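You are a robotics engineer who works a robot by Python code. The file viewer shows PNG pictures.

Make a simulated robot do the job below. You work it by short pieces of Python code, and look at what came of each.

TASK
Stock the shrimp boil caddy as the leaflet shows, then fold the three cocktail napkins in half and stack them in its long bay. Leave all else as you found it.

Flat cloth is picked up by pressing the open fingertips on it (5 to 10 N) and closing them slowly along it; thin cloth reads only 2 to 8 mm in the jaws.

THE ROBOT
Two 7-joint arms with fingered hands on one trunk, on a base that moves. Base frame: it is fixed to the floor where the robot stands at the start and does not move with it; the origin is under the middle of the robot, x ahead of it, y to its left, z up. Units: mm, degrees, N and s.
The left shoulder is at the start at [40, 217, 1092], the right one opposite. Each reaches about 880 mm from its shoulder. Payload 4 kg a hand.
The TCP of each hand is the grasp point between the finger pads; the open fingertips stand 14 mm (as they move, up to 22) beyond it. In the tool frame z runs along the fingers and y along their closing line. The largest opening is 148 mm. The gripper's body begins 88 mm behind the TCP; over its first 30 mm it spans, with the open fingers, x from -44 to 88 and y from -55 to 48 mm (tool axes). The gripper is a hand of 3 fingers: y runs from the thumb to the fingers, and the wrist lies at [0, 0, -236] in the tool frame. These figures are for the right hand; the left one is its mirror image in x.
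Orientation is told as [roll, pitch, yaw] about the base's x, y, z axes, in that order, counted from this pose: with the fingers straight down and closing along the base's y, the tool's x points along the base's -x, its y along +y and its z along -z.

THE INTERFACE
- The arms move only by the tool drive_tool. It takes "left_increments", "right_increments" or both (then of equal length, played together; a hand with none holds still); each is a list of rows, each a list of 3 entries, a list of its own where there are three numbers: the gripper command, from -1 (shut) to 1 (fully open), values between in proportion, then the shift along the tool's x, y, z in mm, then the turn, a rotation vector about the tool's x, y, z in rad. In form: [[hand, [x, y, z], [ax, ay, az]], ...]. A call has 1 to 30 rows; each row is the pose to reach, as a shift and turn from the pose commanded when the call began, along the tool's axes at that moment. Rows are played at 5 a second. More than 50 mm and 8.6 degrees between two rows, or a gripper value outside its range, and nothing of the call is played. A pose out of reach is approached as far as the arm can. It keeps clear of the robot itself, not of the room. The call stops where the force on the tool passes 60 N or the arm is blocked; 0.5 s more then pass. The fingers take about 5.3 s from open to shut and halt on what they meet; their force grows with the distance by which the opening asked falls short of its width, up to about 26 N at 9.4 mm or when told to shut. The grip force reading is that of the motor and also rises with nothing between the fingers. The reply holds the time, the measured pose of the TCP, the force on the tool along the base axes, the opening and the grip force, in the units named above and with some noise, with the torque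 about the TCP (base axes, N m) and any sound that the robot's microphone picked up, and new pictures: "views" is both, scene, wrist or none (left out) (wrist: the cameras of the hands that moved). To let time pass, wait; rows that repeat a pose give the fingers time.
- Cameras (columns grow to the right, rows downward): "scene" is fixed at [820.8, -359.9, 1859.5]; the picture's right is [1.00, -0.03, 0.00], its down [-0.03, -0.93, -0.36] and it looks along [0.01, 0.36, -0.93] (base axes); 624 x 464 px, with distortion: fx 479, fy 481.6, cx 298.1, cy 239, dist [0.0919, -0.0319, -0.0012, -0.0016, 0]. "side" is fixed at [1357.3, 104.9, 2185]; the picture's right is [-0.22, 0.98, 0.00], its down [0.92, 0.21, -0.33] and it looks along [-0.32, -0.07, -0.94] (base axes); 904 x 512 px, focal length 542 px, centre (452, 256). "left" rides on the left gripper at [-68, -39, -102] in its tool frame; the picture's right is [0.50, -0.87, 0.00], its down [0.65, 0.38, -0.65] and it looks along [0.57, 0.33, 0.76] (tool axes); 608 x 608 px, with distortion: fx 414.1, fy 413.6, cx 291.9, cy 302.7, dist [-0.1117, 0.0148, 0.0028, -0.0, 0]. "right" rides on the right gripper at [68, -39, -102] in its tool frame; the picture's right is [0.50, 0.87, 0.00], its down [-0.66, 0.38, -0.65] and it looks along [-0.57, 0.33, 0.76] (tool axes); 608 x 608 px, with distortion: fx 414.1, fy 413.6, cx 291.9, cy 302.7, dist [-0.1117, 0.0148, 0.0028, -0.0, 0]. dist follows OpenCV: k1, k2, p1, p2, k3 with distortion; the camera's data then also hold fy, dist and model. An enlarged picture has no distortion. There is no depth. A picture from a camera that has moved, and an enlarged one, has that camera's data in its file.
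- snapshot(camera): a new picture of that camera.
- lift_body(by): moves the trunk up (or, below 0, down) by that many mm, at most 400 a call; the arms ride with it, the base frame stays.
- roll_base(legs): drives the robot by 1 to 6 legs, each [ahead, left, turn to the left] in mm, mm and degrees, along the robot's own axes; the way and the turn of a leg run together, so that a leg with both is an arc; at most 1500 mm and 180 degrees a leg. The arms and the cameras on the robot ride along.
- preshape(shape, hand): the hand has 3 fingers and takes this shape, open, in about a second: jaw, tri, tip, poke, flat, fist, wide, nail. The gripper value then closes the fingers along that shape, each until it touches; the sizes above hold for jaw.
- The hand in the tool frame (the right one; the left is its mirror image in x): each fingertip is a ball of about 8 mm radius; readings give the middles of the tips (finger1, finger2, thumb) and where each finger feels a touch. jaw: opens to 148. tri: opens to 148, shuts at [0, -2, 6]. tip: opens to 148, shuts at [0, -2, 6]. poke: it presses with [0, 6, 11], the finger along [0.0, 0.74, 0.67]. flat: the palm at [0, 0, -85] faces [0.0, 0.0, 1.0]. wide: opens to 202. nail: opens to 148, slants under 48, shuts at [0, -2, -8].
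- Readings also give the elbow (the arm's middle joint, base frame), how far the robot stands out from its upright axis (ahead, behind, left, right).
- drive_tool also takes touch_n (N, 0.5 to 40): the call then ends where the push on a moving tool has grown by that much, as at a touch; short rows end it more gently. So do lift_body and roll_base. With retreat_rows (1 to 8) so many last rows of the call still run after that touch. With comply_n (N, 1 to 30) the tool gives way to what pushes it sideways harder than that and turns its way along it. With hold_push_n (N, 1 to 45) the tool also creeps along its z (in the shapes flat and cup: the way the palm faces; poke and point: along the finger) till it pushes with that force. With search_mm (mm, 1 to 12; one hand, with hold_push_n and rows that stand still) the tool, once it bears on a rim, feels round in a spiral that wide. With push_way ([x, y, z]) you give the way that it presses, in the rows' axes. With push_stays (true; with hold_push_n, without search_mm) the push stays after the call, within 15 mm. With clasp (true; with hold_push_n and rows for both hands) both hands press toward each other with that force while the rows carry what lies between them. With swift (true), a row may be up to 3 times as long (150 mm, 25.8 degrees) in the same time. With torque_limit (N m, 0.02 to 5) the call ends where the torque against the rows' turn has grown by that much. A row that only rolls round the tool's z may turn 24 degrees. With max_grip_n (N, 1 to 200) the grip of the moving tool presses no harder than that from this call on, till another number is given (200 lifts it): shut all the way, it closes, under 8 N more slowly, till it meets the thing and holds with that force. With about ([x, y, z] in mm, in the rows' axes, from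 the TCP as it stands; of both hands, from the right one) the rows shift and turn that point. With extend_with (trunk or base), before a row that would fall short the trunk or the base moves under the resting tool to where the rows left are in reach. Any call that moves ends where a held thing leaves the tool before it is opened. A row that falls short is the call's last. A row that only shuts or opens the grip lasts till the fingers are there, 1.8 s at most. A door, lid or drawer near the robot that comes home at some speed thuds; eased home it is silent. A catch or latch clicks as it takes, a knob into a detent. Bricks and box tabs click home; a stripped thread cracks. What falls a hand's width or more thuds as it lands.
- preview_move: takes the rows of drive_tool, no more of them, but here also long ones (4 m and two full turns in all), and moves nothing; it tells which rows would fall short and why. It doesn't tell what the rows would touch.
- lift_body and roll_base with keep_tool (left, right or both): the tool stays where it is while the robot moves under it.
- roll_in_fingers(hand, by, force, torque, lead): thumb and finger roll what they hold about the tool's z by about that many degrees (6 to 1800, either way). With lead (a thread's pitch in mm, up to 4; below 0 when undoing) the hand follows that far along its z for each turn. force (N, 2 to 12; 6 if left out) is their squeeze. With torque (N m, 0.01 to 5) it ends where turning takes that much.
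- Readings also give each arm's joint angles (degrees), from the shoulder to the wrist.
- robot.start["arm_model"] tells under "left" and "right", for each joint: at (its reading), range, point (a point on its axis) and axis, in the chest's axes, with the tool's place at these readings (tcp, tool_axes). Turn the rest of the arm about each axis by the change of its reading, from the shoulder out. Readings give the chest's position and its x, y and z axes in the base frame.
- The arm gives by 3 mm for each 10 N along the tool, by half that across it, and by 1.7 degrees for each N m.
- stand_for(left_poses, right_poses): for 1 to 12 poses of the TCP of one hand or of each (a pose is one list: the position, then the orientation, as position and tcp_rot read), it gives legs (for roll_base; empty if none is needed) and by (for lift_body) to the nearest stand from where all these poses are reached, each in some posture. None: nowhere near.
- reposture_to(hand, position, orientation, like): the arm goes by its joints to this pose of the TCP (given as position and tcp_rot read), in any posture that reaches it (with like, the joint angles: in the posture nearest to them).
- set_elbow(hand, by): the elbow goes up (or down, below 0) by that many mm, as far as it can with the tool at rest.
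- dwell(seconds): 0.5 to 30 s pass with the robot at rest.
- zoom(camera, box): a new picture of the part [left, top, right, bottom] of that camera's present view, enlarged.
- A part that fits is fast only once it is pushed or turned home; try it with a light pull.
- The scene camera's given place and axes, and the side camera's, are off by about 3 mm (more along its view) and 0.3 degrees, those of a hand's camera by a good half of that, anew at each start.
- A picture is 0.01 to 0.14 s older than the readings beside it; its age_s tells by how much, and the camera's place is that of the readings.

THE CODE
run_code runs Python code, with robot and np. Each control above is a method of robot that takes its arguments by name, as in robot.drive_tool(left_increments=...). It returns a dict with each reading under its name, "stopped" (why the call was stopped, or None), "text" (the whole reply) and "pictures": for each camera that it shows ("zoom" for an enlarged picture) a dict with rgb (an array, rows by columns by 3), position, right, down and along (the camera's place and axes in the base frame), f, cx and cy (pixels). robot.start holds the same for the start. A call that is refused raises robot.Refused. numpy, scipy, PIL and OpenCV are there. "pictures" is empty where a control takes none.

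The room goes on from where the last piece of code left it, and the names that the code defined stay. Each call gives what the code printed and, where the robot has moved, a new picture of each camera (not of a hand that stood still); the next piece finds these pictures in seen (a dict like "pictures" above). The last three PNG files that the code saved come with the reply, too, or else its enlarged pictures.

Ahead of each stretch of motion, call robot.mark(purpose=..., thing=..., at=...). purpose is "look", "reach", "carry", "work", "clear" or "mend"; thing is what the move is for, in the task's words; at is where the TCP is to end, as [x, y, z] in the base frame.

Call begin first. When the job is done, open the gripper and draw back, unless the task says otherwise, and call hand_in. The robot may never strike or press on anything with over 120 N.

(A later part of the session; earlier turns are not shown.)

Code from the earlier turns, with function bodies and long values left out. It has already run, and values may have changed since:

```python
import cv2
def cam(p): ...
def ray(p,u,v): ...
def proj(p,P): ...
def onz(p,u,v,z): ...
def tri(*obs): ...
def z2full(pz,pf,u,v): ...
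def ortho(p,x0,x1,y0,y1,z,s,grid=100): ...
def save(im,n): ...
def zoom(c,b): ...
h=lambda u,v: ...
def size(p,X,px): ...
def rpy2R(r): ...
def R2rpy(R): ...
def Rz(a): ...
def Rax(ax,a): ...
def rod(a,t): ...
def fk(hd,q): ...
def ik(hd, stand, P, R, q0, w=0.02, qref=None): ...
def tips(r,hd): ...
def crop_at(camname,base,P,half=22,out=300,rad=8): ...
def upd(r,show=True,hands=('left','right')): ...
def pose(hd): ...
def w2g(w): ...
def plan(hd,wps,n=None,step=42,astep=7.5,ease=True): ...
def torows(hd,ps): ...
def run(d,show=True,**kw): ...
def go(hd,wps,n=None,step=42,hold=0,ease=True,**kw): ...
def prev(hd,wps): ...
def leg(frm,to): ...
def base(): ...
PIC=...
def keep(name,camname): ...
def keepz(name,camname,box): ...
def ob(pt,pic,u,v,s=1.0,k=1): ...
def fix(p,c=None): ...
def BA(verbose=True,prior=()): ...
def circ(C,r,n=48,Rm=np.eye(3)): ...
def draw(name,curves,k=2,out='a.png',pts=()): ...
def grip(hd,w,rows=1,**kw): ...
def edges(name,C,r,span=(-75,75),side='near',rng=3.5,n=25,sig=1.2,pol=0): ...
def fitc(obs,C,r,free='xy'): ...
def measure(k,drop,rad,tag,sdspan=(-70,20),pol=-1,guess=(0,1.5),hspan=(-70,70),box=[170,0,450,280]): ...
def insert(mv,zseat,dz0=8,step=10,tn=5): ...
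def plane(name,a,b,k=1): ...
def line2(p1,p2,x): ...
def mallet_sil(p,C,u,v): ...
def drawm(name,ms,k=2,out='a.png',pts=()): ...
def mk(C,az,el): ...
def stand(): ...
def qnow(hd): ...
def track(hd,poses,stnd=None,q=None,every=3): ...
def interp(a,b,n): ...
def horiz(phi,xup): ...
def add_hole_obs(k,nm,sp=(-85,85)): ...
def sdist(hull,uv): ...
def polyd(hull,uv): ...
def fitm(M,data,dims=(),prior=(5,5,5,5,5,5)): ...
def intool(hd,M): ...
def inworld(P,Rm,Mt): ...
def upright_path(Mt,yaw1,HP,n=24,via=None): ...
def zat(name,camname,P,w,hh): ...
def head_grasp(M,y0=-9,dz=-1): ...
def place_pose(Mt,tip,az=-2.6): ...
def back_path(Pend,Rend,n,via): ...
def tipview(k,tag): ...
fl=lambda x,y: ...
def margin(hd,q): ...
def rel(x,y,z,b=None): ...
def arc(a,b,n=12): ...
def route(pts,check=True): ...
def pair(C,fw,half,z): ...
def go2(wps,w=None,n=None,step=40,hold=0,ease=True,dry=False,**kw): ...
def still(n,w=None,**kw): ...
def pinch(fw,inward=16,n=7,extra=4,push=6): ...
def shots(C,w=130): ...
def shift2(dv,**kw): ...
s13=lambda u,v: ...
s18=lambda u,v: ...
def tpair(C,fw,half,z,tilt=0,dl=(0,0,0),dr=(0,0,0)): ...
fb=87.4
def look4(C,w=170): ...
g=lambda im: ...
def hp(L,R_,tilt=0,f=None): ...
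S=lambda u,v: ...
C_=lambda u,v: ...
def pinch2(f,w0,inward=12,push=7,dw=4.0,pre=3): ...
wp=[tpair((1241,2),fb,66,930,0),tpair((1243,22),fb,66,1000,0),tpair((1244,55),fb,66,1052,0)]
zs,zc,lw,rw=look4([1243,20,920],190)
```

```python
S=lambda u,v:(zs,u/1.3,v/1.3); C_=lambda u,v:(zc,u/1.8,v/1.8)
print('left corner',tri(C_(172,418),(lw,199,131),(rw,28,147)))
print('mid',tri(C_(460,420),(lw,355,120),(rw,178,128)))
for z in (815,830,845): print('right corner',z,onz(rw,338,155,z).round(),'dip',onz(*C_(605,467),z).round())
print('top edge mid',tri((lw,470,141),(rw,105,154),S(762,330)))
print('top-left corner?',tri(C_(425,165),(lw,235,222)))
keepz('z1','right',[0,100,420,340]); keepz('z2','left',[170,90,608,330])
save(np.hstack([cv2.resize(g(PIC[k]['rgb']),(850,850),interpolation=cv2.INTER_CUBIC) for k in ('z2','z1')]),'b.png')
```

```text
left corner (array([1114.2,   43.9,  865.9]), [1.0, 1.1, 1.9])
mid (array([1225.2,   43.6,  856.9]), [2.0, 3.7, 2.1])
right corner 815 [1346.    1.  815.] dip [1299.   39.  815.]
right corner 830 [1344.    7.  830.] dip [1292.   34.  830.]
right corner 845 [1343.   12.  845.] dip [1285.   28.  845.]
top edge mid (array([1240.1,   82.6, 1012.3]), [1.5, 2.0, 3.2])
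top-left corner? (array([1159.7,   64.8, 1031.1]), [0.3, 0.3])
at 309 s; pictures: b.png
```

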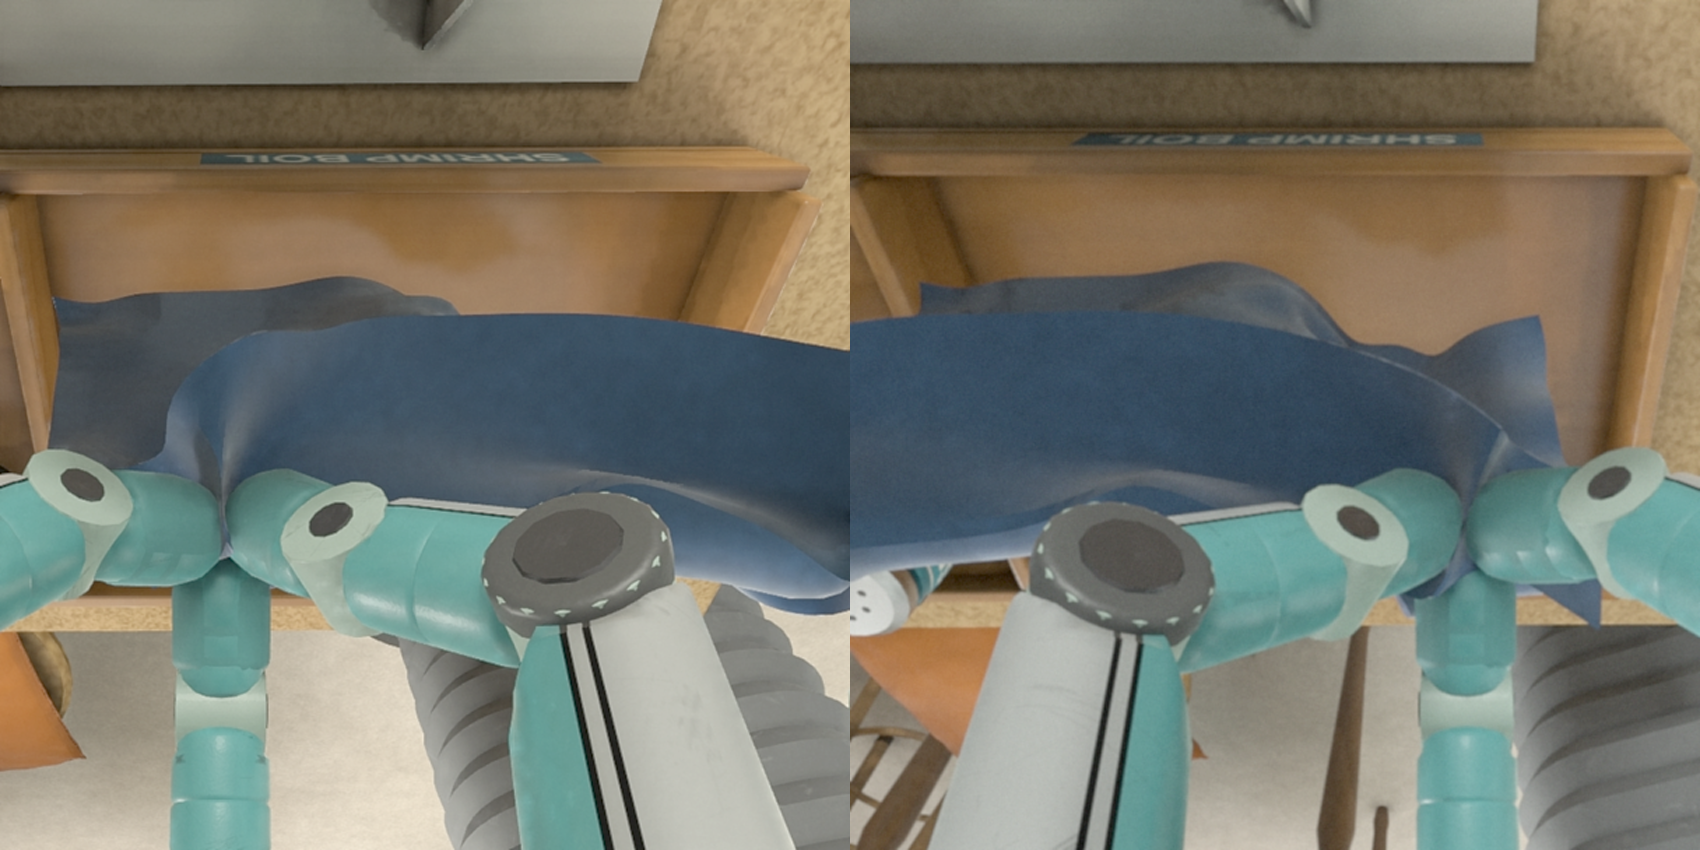

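```python
robot.mark(purpose='work',thing='blue napkin (lay the lower half)',at=[1243,-88,882])
wp=[tpair((1254,66),fb+4,66,1015,12),tpair((1253,30),fb+4,66,966,15),tpair((1248,-32),fb+3,66,915,12),tpair((1244,-88),fb+2,66,884,8)]
d=go2(wp,step=15,dry=True)
r=go2(wp,step=15,hold=2)
zs,zc,lw,rw=look4([1243,-10,830],190)
```

```text
every row is in reach
left fingertips at the last pose, as now bent (base frame): [[1173.0, -83.0, 884.0], [1179.0, -96.0, 881.0], [1187.0, -82.0, 883.0]]
right fingertips at the last pose, as now bent (base frame): [[1317.0, -83.0, 883.0], [1310.0, -96.0, 882.0], [1301.0, -83.0, 882.0]]
t 313.8 stopped: None base [1537.8, -498.1, 110.6] chest z 1199.3
  left [1178.3, -88.2, 883.7] [-4.3, -6.8, 120.2] F [0.4, 0.9, 0.0] w 18.2 26.0 q [78, 42, -87, 105, -135, 97, -47]
  right [1309.9, -88.7, 883.8] [-4.3, 7.1, -121.1] F [0.5, 0.9, 0.4] w 17.9 26.5 q [91, 0, -106, 92, -125, 92, 28]
at 314 s; pictures: scene, right, left, side, a.png, b.png
```

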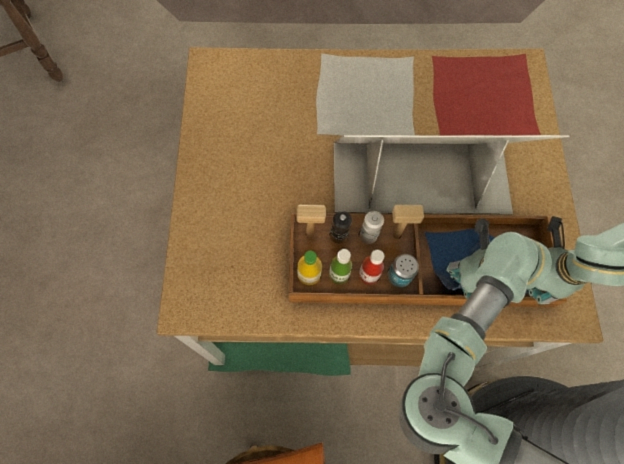

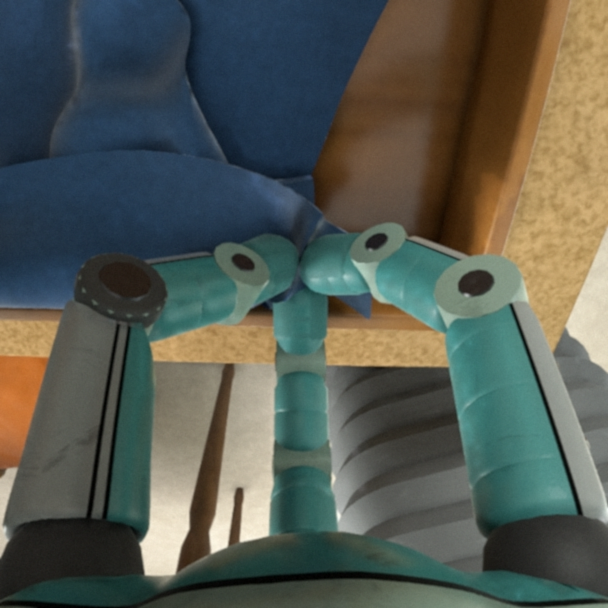

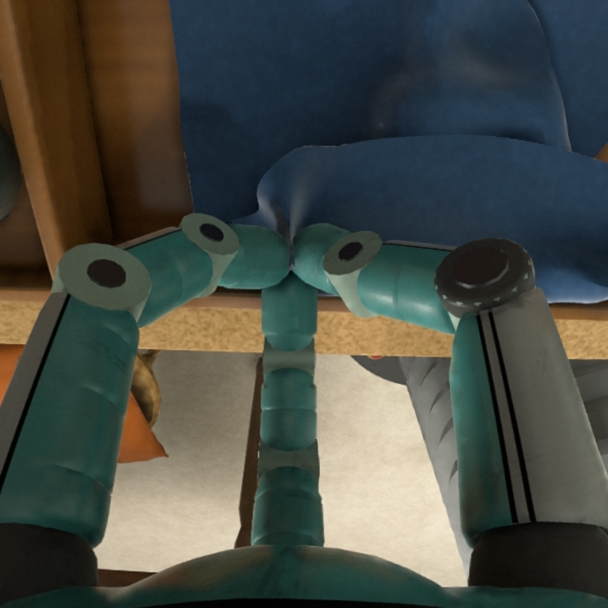

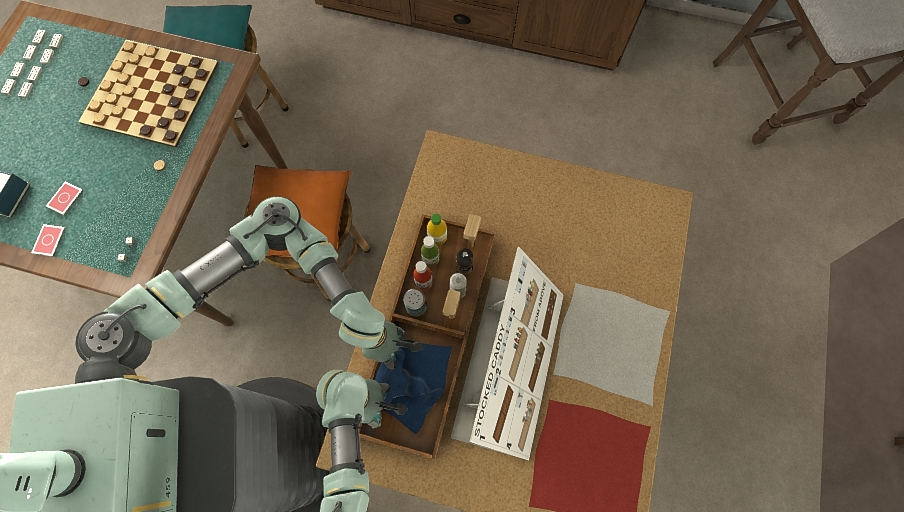

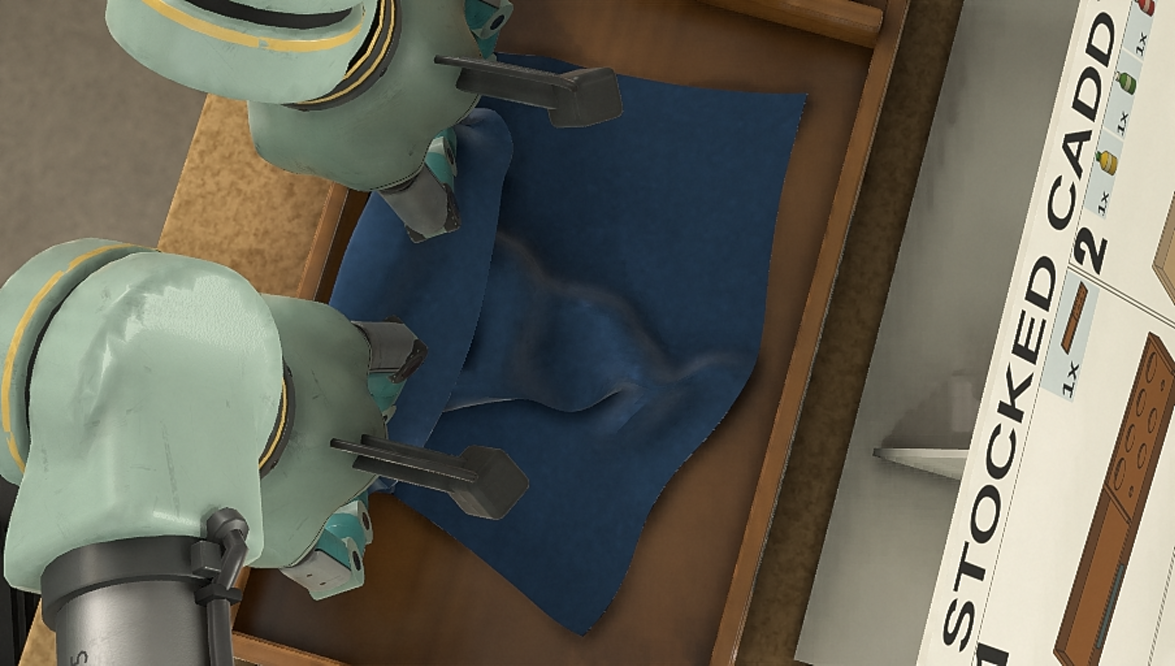

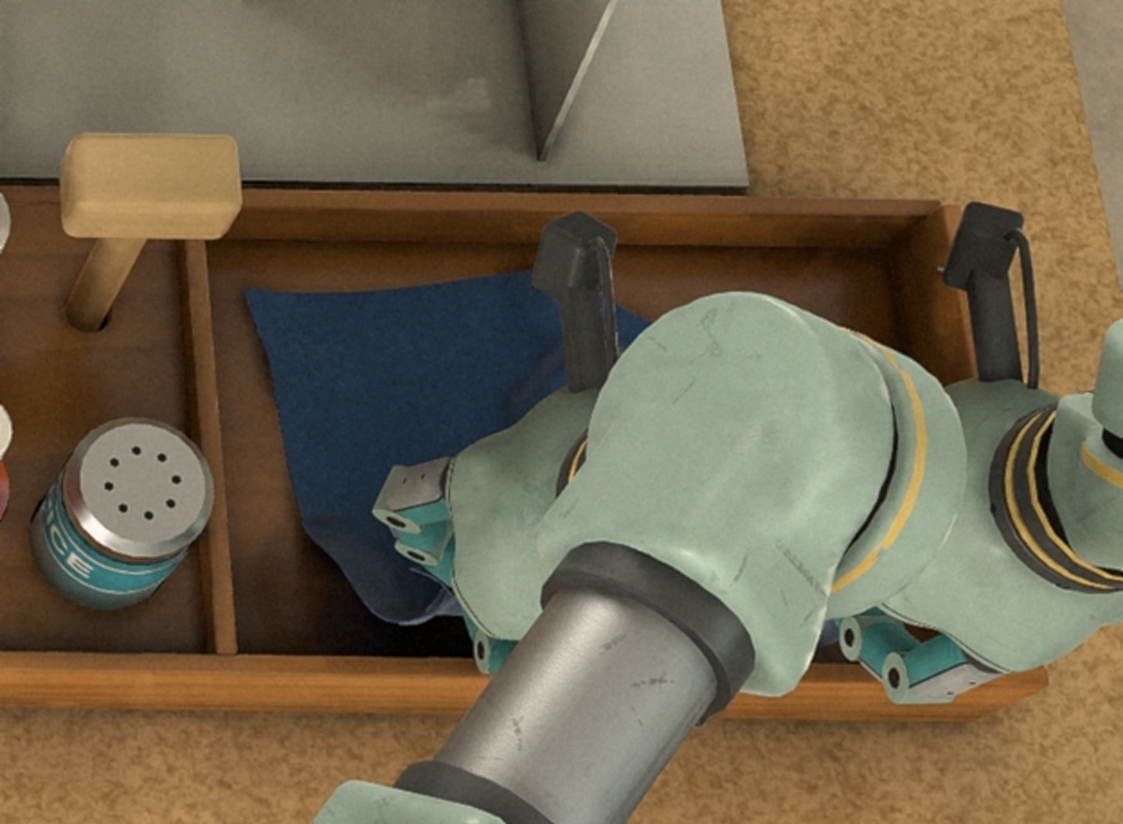

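```python
o1=ortho(zs,1090,1400,-125,90,813,0.3,grid=50)
save(g(o1),'a.png')
print(onz(rw,313,177,812).round(), onz(rw,387,0,812).round())
```

```text
[1318.  -76.  812.] [1346.   -6.  812.]
at 314 s; pictures: a.png
```

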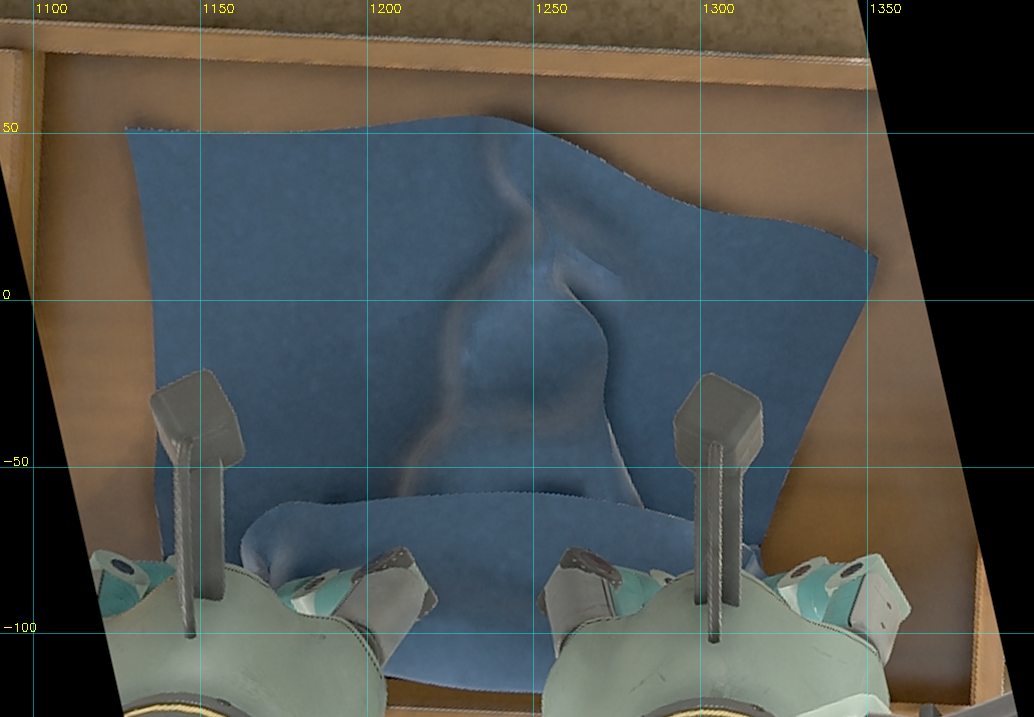

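```python
robot.mark(purpose='work',thing='blue napkin (fold the upper half over)',at=[1238,-5,832])
wp=[hp((1177,-72,882),(1309,-92,876),12,fb-5),hp((1175,-25,884),(1307,-47,882),20,fb-7),hp((1173,18,868),(1306,-4,868),18,fb-7),hp((1172,7,833),(1306,-15,833),3,fb-7)]
d=go2(wp,step=12,dry=True)
r=go2(wp,step=12,hold=2)
zs,zc,lw,rw=look4([1243,-10,830],190)
```

```text
every row is in reach
left fingertips at the last pose, as now bent (base frame): [[1167.0, 13.0, 832.0], [1172.0, -1.0, 831.0], [1182.0, 11.0, 831.0]]
right fingertips at the last pose, as now bent (base frame): [[1314.0, -11.0, 832.0], [1304.0, -23.0, 830.0], [1298.0, -8.0, 831.0]]
t 317.4 stopped: None base [1537.8, -498.1, 110.6] chest z 1199.3
  left [1172.2, 8.4, 833.4] [-1.4, -2.8, 109.9] F [0.0, 0.0, 0.1] w 17.9 25.9 q [78, 25, -91, 70, -127, 92, -72]
  right [1305.0, -15.0, 833.0] [-1.4, 2.4, -129.3] F [0.5, 1.0, 0.9] w 17.9 26.3 q [84, 0, -106, 69, -118, 87, 16]
at 317 s; pictures: scene, right, left, side, a.png, b.png
```

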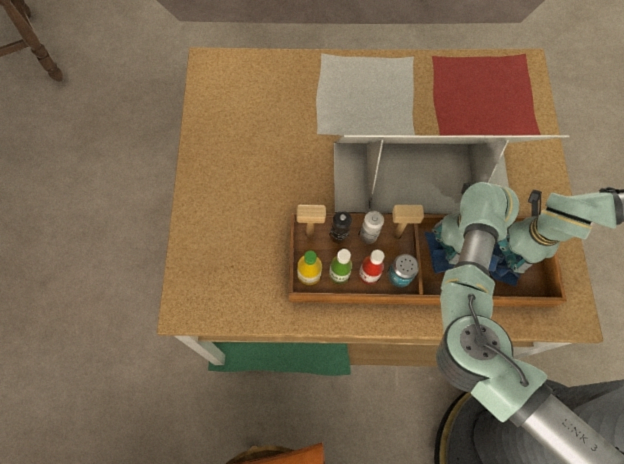

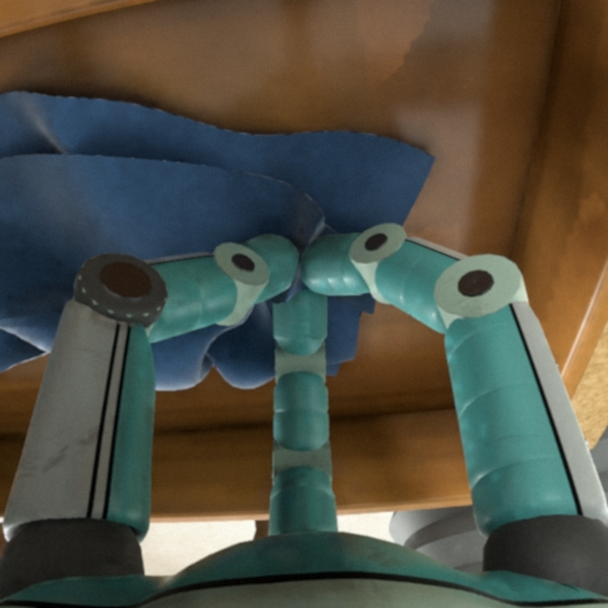

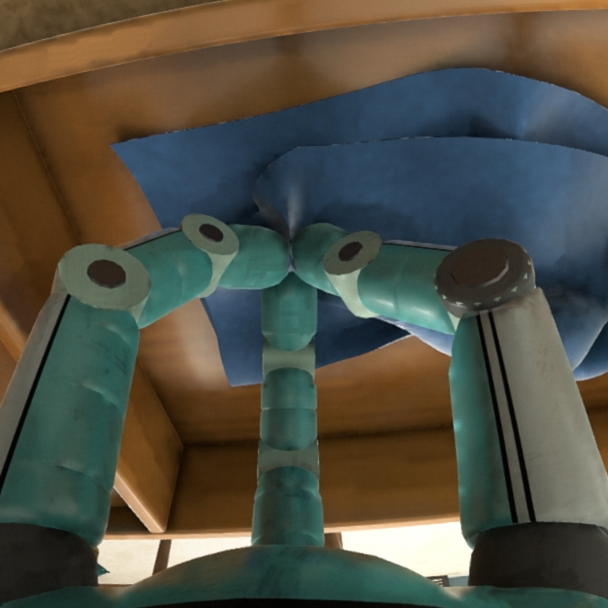

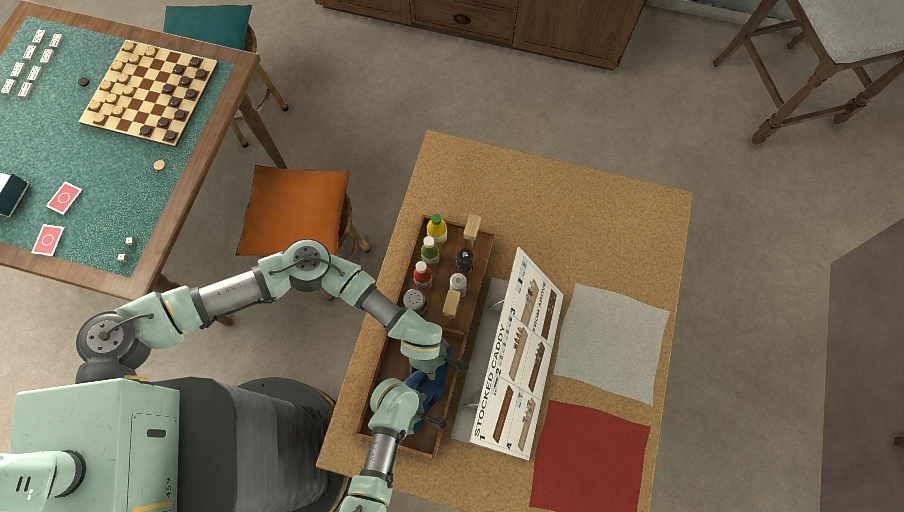

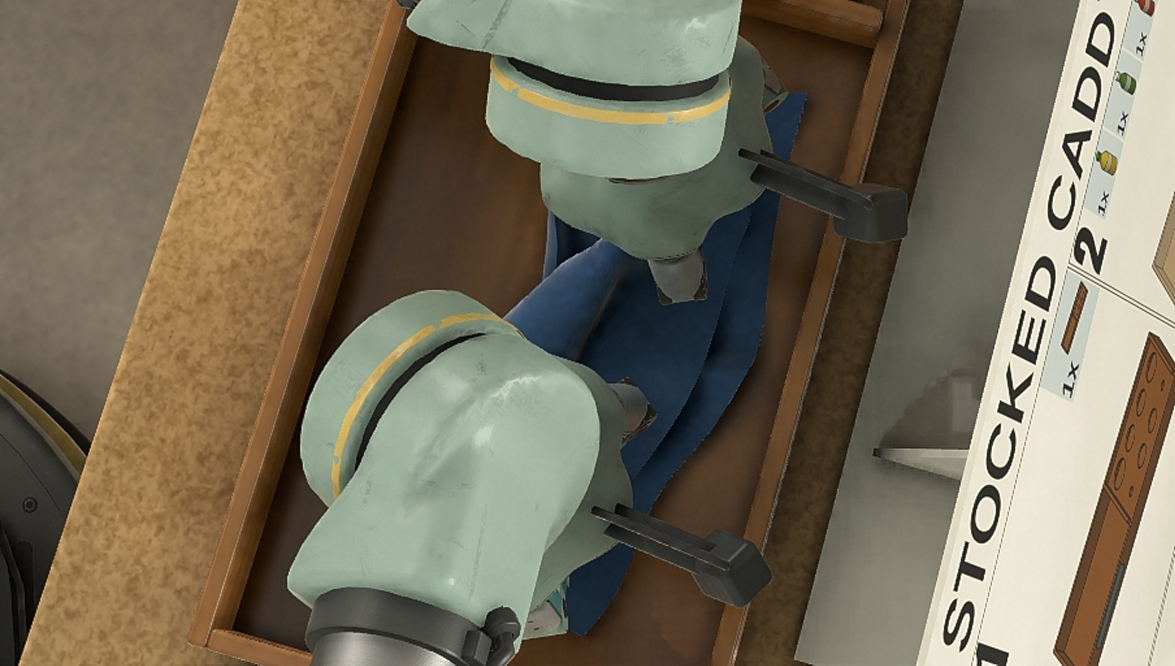

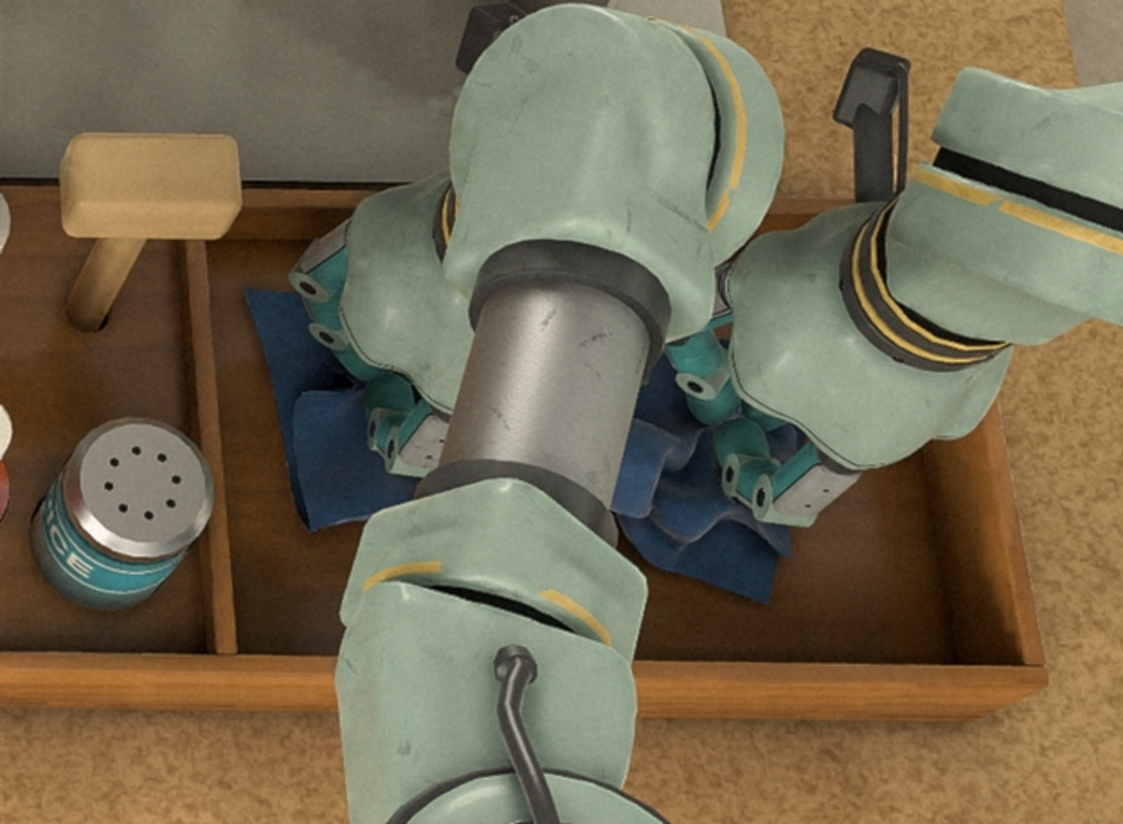

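```python
robot.mark(purpose='mend',thing='blue napkin (spread it out for a wider grip)',at=[1248,-95,1015])
wp=[tpair((1241,-15),fb-3,67,920,4),tpair((1246,-45),fb+4,69,1010,8),tpair((1248,-60),fb+8,70,1040,10)]
r=go2(wp,step=20,hold=1)
r=go2([tpair((1247,-92),fb+6,70,1016,10)],step=12,hold=2)
zs,zc,lw,rw=look4([1243,-50,900],190)
```

```text
t 320.6 stopped: None base [1537.8, -498.1, 110.6] chest z 1199.9
  left [1178.3, -66.6, 1040.2] [-5.0, -8.2, 125.9] F [0.8, 0.8, -0.4] w 17.9 25.8 q [96, 40, -85, 102, -127, 111, -48]
  right [1317.3, -53.6, 1039.7] [-4.9, 8.7, -115.1] F [0.3, 0.6, -0.3] w 17.9 26.1 q [108, 4, -101, 90, -112, 99, 10]
t 322.3 stopped: None base [1537.8, -498.1, 110.6] chest z 1200.0
  left [1177.7, -95.6, 1015.9] [-5.1, -8.6, 124.1] F [0.1, 0.8, 0.6] w 17.9 25.8 q [93, 44, -85, 110, -128, 109, -46]
  right [1317.5, -87.8, 1016.3] [-5.1, 8.6, -116.9] F [0.2, 1.1, 0.6] w 17.9 26.6 q [106, 2, -101, 96, -114, 98, 20]
at 322 s; pictures: scene, right, left, side, a.png, b.png
```

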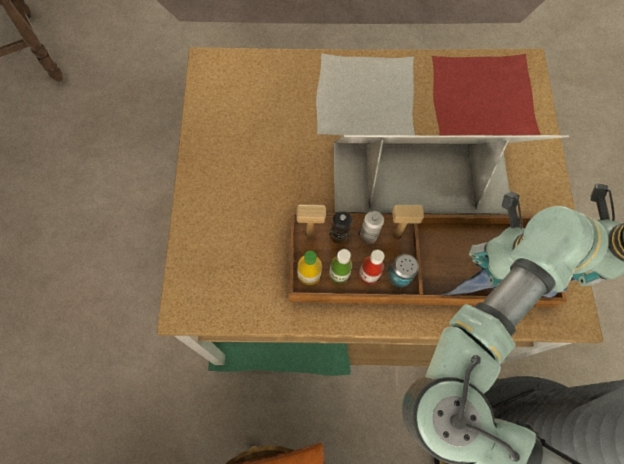

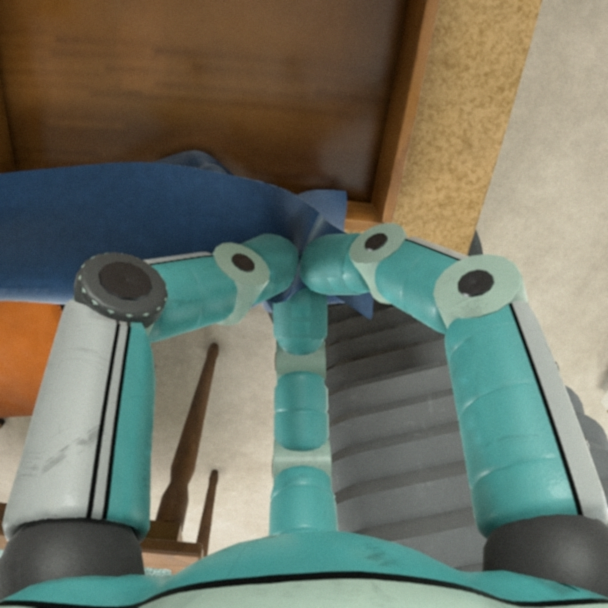

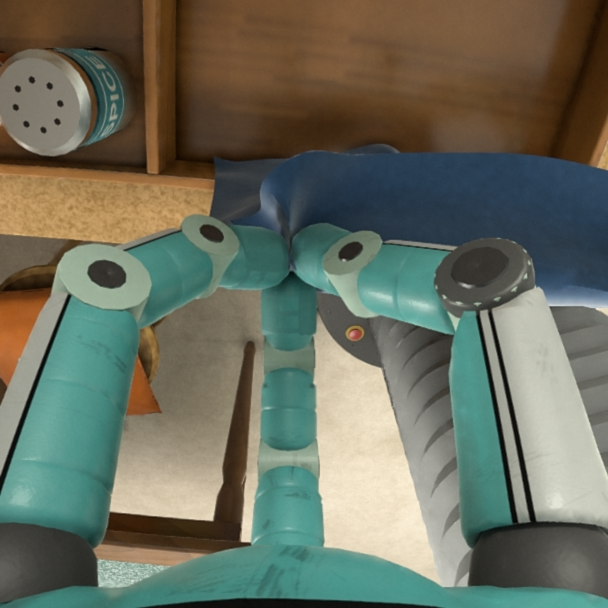

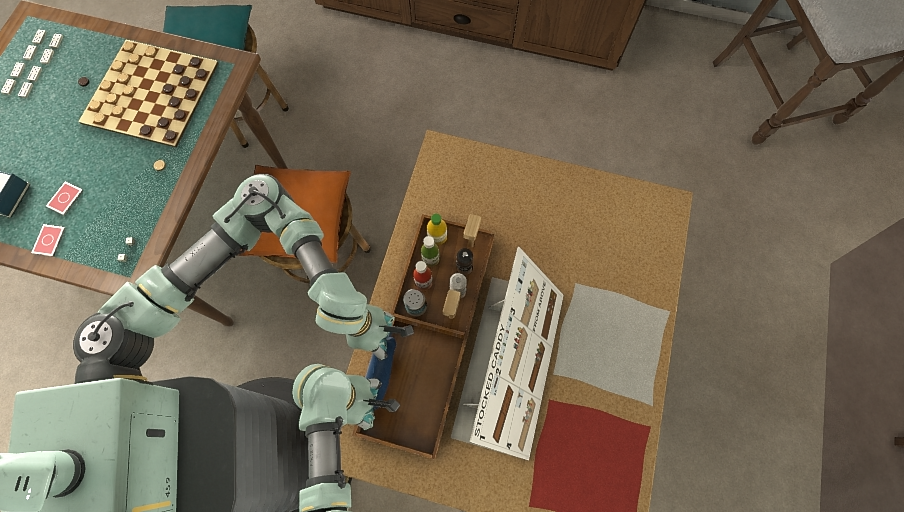

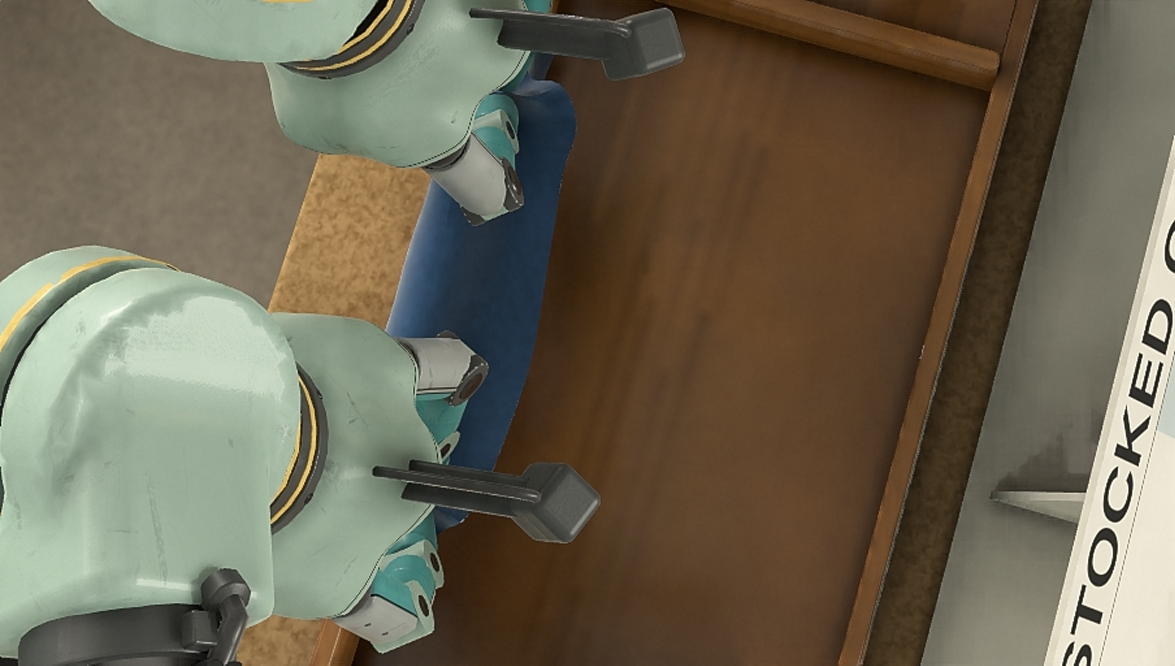

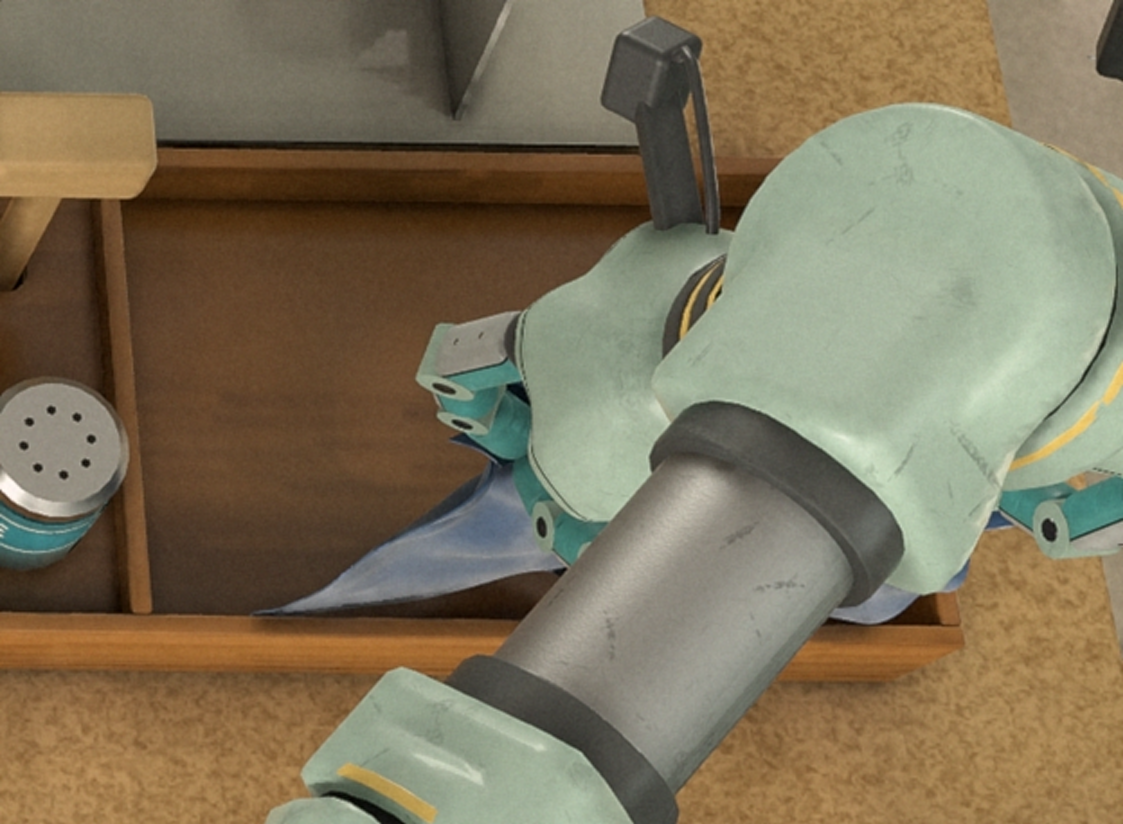

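```python
r=go2([tpair((1245,-90),fb+6,79,998,12)],n=8,ease=False,touch_n=3.5,hold=2)
print(r.get('left_mean force'),r.get('right_mean force'))
```

```text
t 324.1 stopped: stopped in row 6 (left hand): the force on the tool changed by as much as was asked; the commanded pose now lies on the row's line, as far along as the tool got base [1537.8, -498.1, 110.6] chest z 1200.0
  left [1174.0, -95.9, 1008.9] [-5.6, -9.6, 124.0] F [3.0, 0.7, -0.1] w 17.9 26.0 q [92, 45, -85, 111, -129, 107, -45]
  right [1319.4, -86.6, 1008.3] [-5.6, 9.6, -116.9] F [-2.6, 0.7, 0.4] w 17.7 26.0 q [106, 2, -102, 97, -116, 98, 21]
None None
at 324 s; pictures: scene, right, left, side
```

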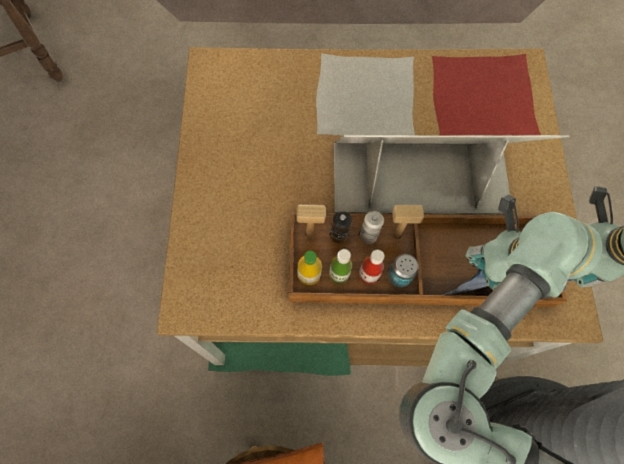

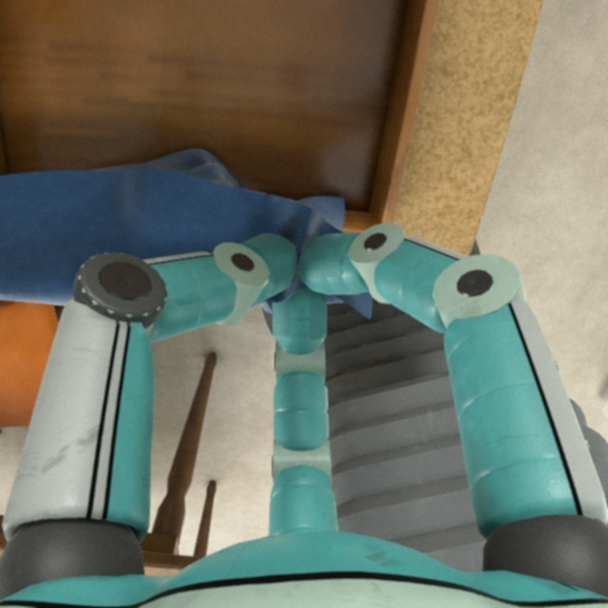

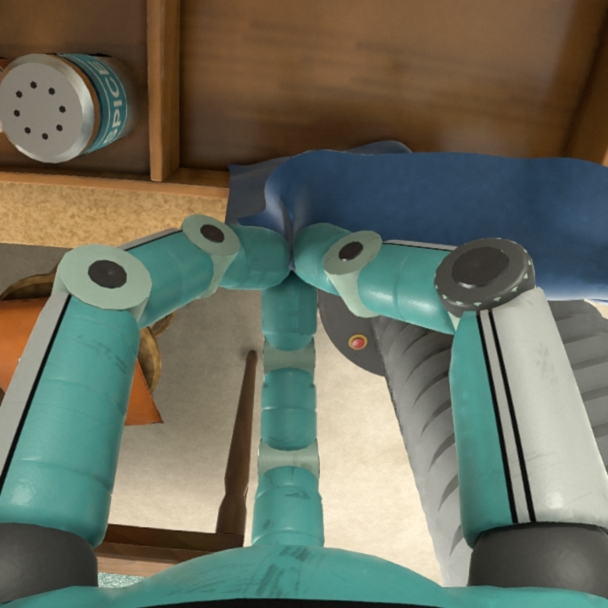

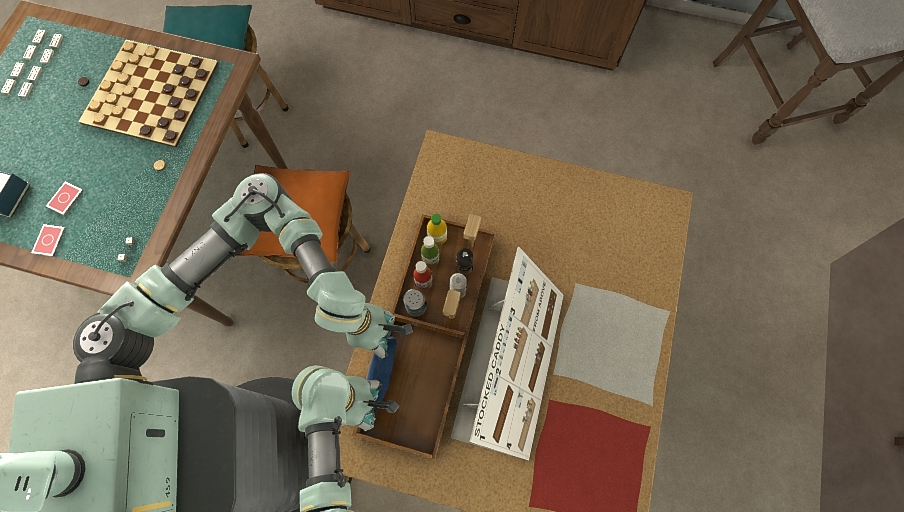

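```python
wp=[tpair((1243,-62),fb+5,71.5,972,14),tpair((1243,-10),fb+3,71.5,924,18),tpair((1245,36),fb+1,71.5,892,20),tpair((1246,66),fb,71.5,874,20)]
d=go2(wp,step=15,dry=True)
r=go2(wp,step=15,hold=2)
zs,zc,lw,rw=look4([1243,-10,830],190)
```

```text
every row is in reach
left fingertips at the last pose, as now bent (base frame): [[1167.0, 75.0, 875.0], [1174.0, 63.0, 870.0], [1183.0, 75.0, 875.0]]
right fingertips at the last pose, as now bent (base frame): [[1326.0, 68.0, 876.0], [1317.0, 57.0, 870.0], [1310.0, 69.0, 875.0]]
t 328.0 stopped: None base [1537.8, -498.1, 110.6] chest z 1200.0
  left [1174.3, 70.4, 874.5] [-10.2, -17.6, 118.8] F [2.1, 0.3, 0.3] w 17.9 25.8 q [76, 27, -84, 74, -133, 80, -57]
  right [1318.3, 62.4, 874.7] [-10.3, 17.4, -124.2] F [-1.5, 0.6, 1.3] w 17.7 25.8 q [91, 1, -113, 72, -127, 84, 16]
at 328 s; pictures: scene, right, left, side, a.png, b.png
```

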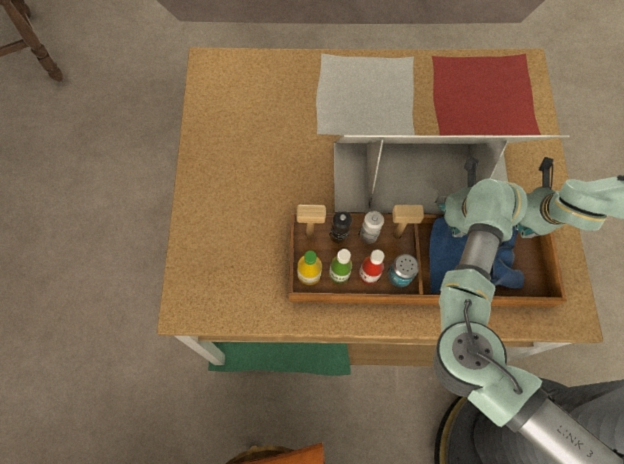

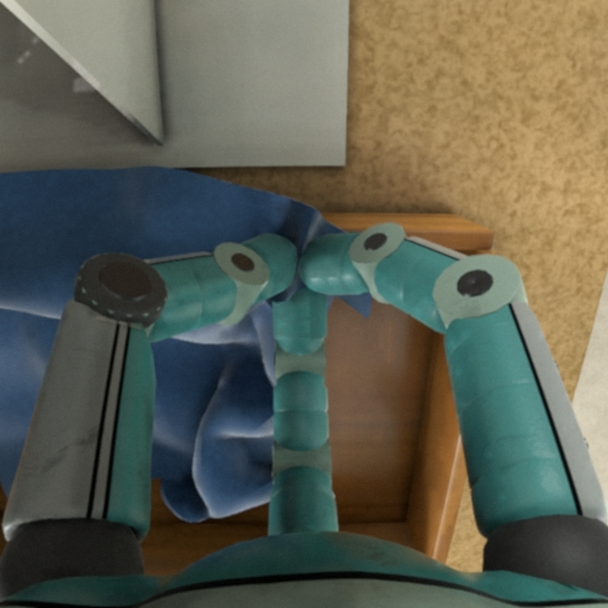

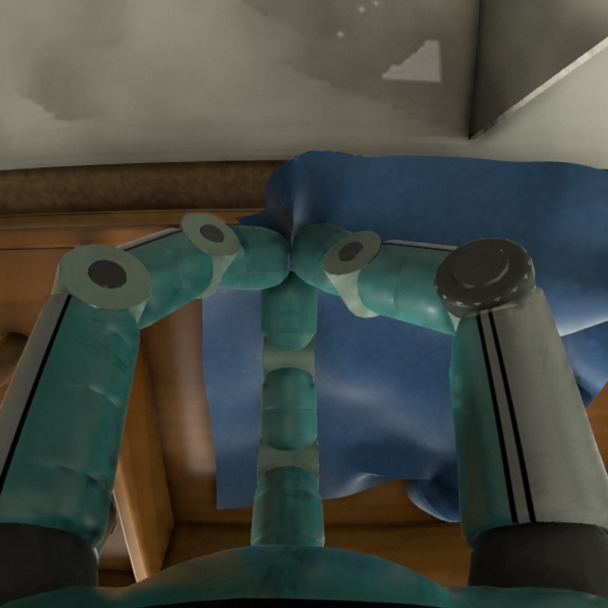

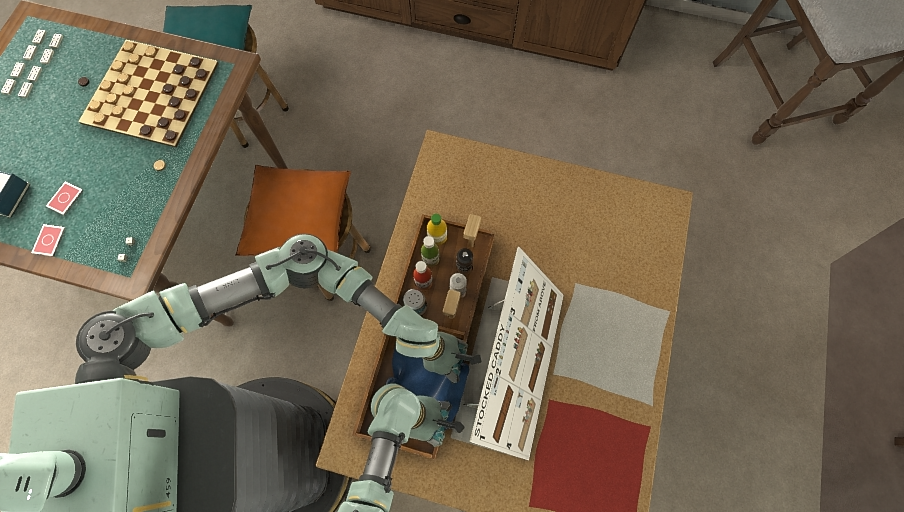

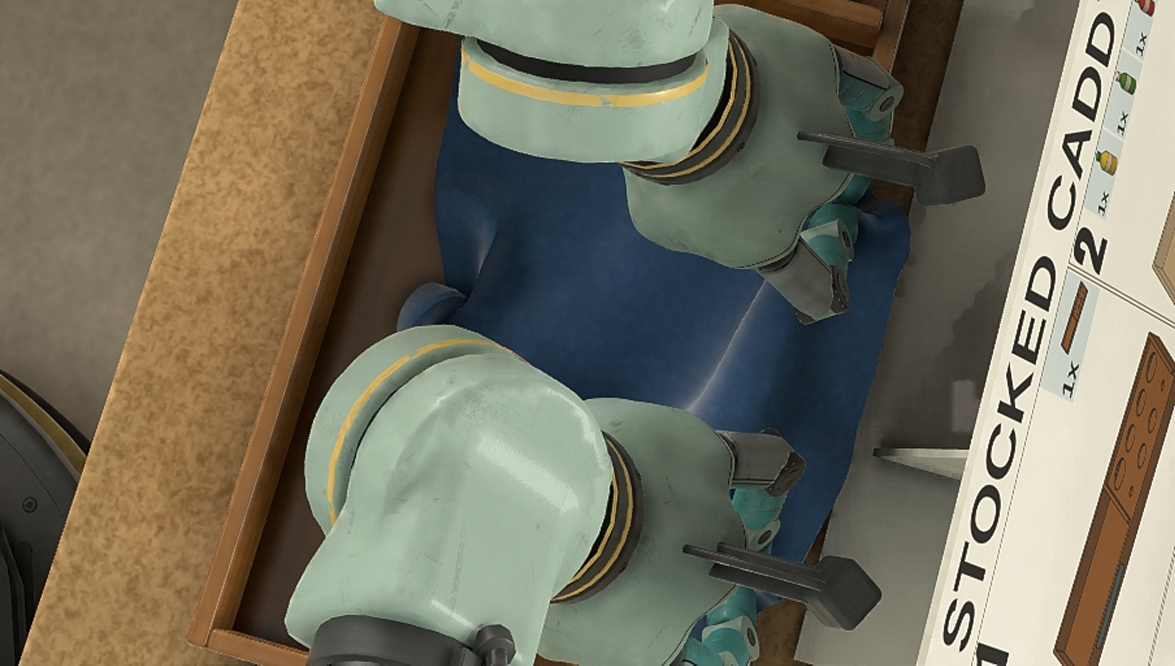

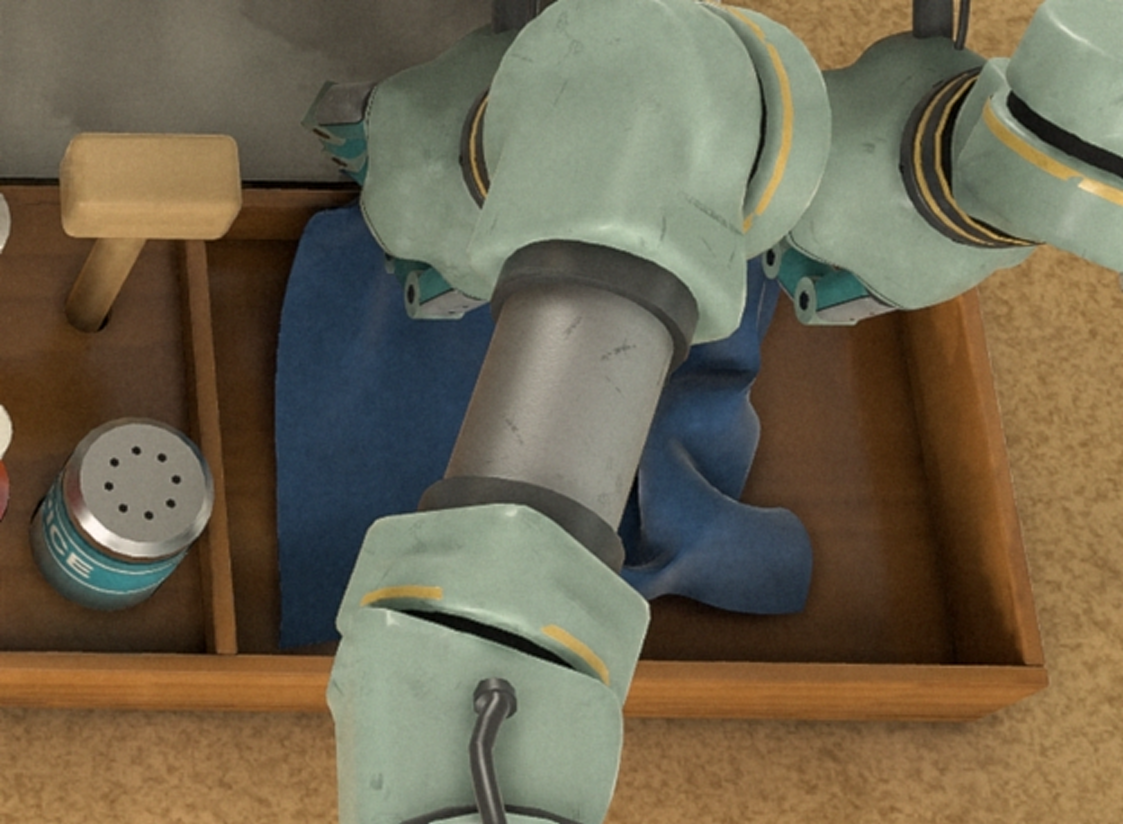

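```python
wp=[hp((1180,70,876),(1321,88,886),27,fb+6),hp((1184,70,874),(1323,102,878),30,fb+10)]
d=go2(wp,step=8,dry=True)
r=go2(wp,step=8,hold=2)
zs,zc,lw,rw=look4([1243,-10,830],190)
```

```text
every row is in reach
left fingertips at the last pose, as now bent (base frame): [[1176.0, 73.0, 875.0], [1185.0, 63.0, 868.0], [1192.0, 76.0, 875.0]]
right fingertips at the last pose, as now bent (base frame): [[1330.0, 108.0, 880.0], [1323.0, 97.0, 873.0], [1314.0, 107.0, 879.0]]
t 330.2 stopped: None base [1537.8, -498.1, 110.6] chest z 1200.0
  left [1184.1, 70.4, 874.3] [-16.1, -25.6, 131.0] F [1.2, 1.4, 0.3] w 17.9 25.9 q [72, 30, -83, 86, -149, 77, -34]
  right [1323.2, 102.8, 878.2] [-16.2, 25.9, -116.7] F [-0.5, 0.0, 1.1] w 17.5 26.4 q [92, 3, -117, 76, -137, 77, 17]
at 330 s; pictures: scene, right, left, side, a.png, b.png
```

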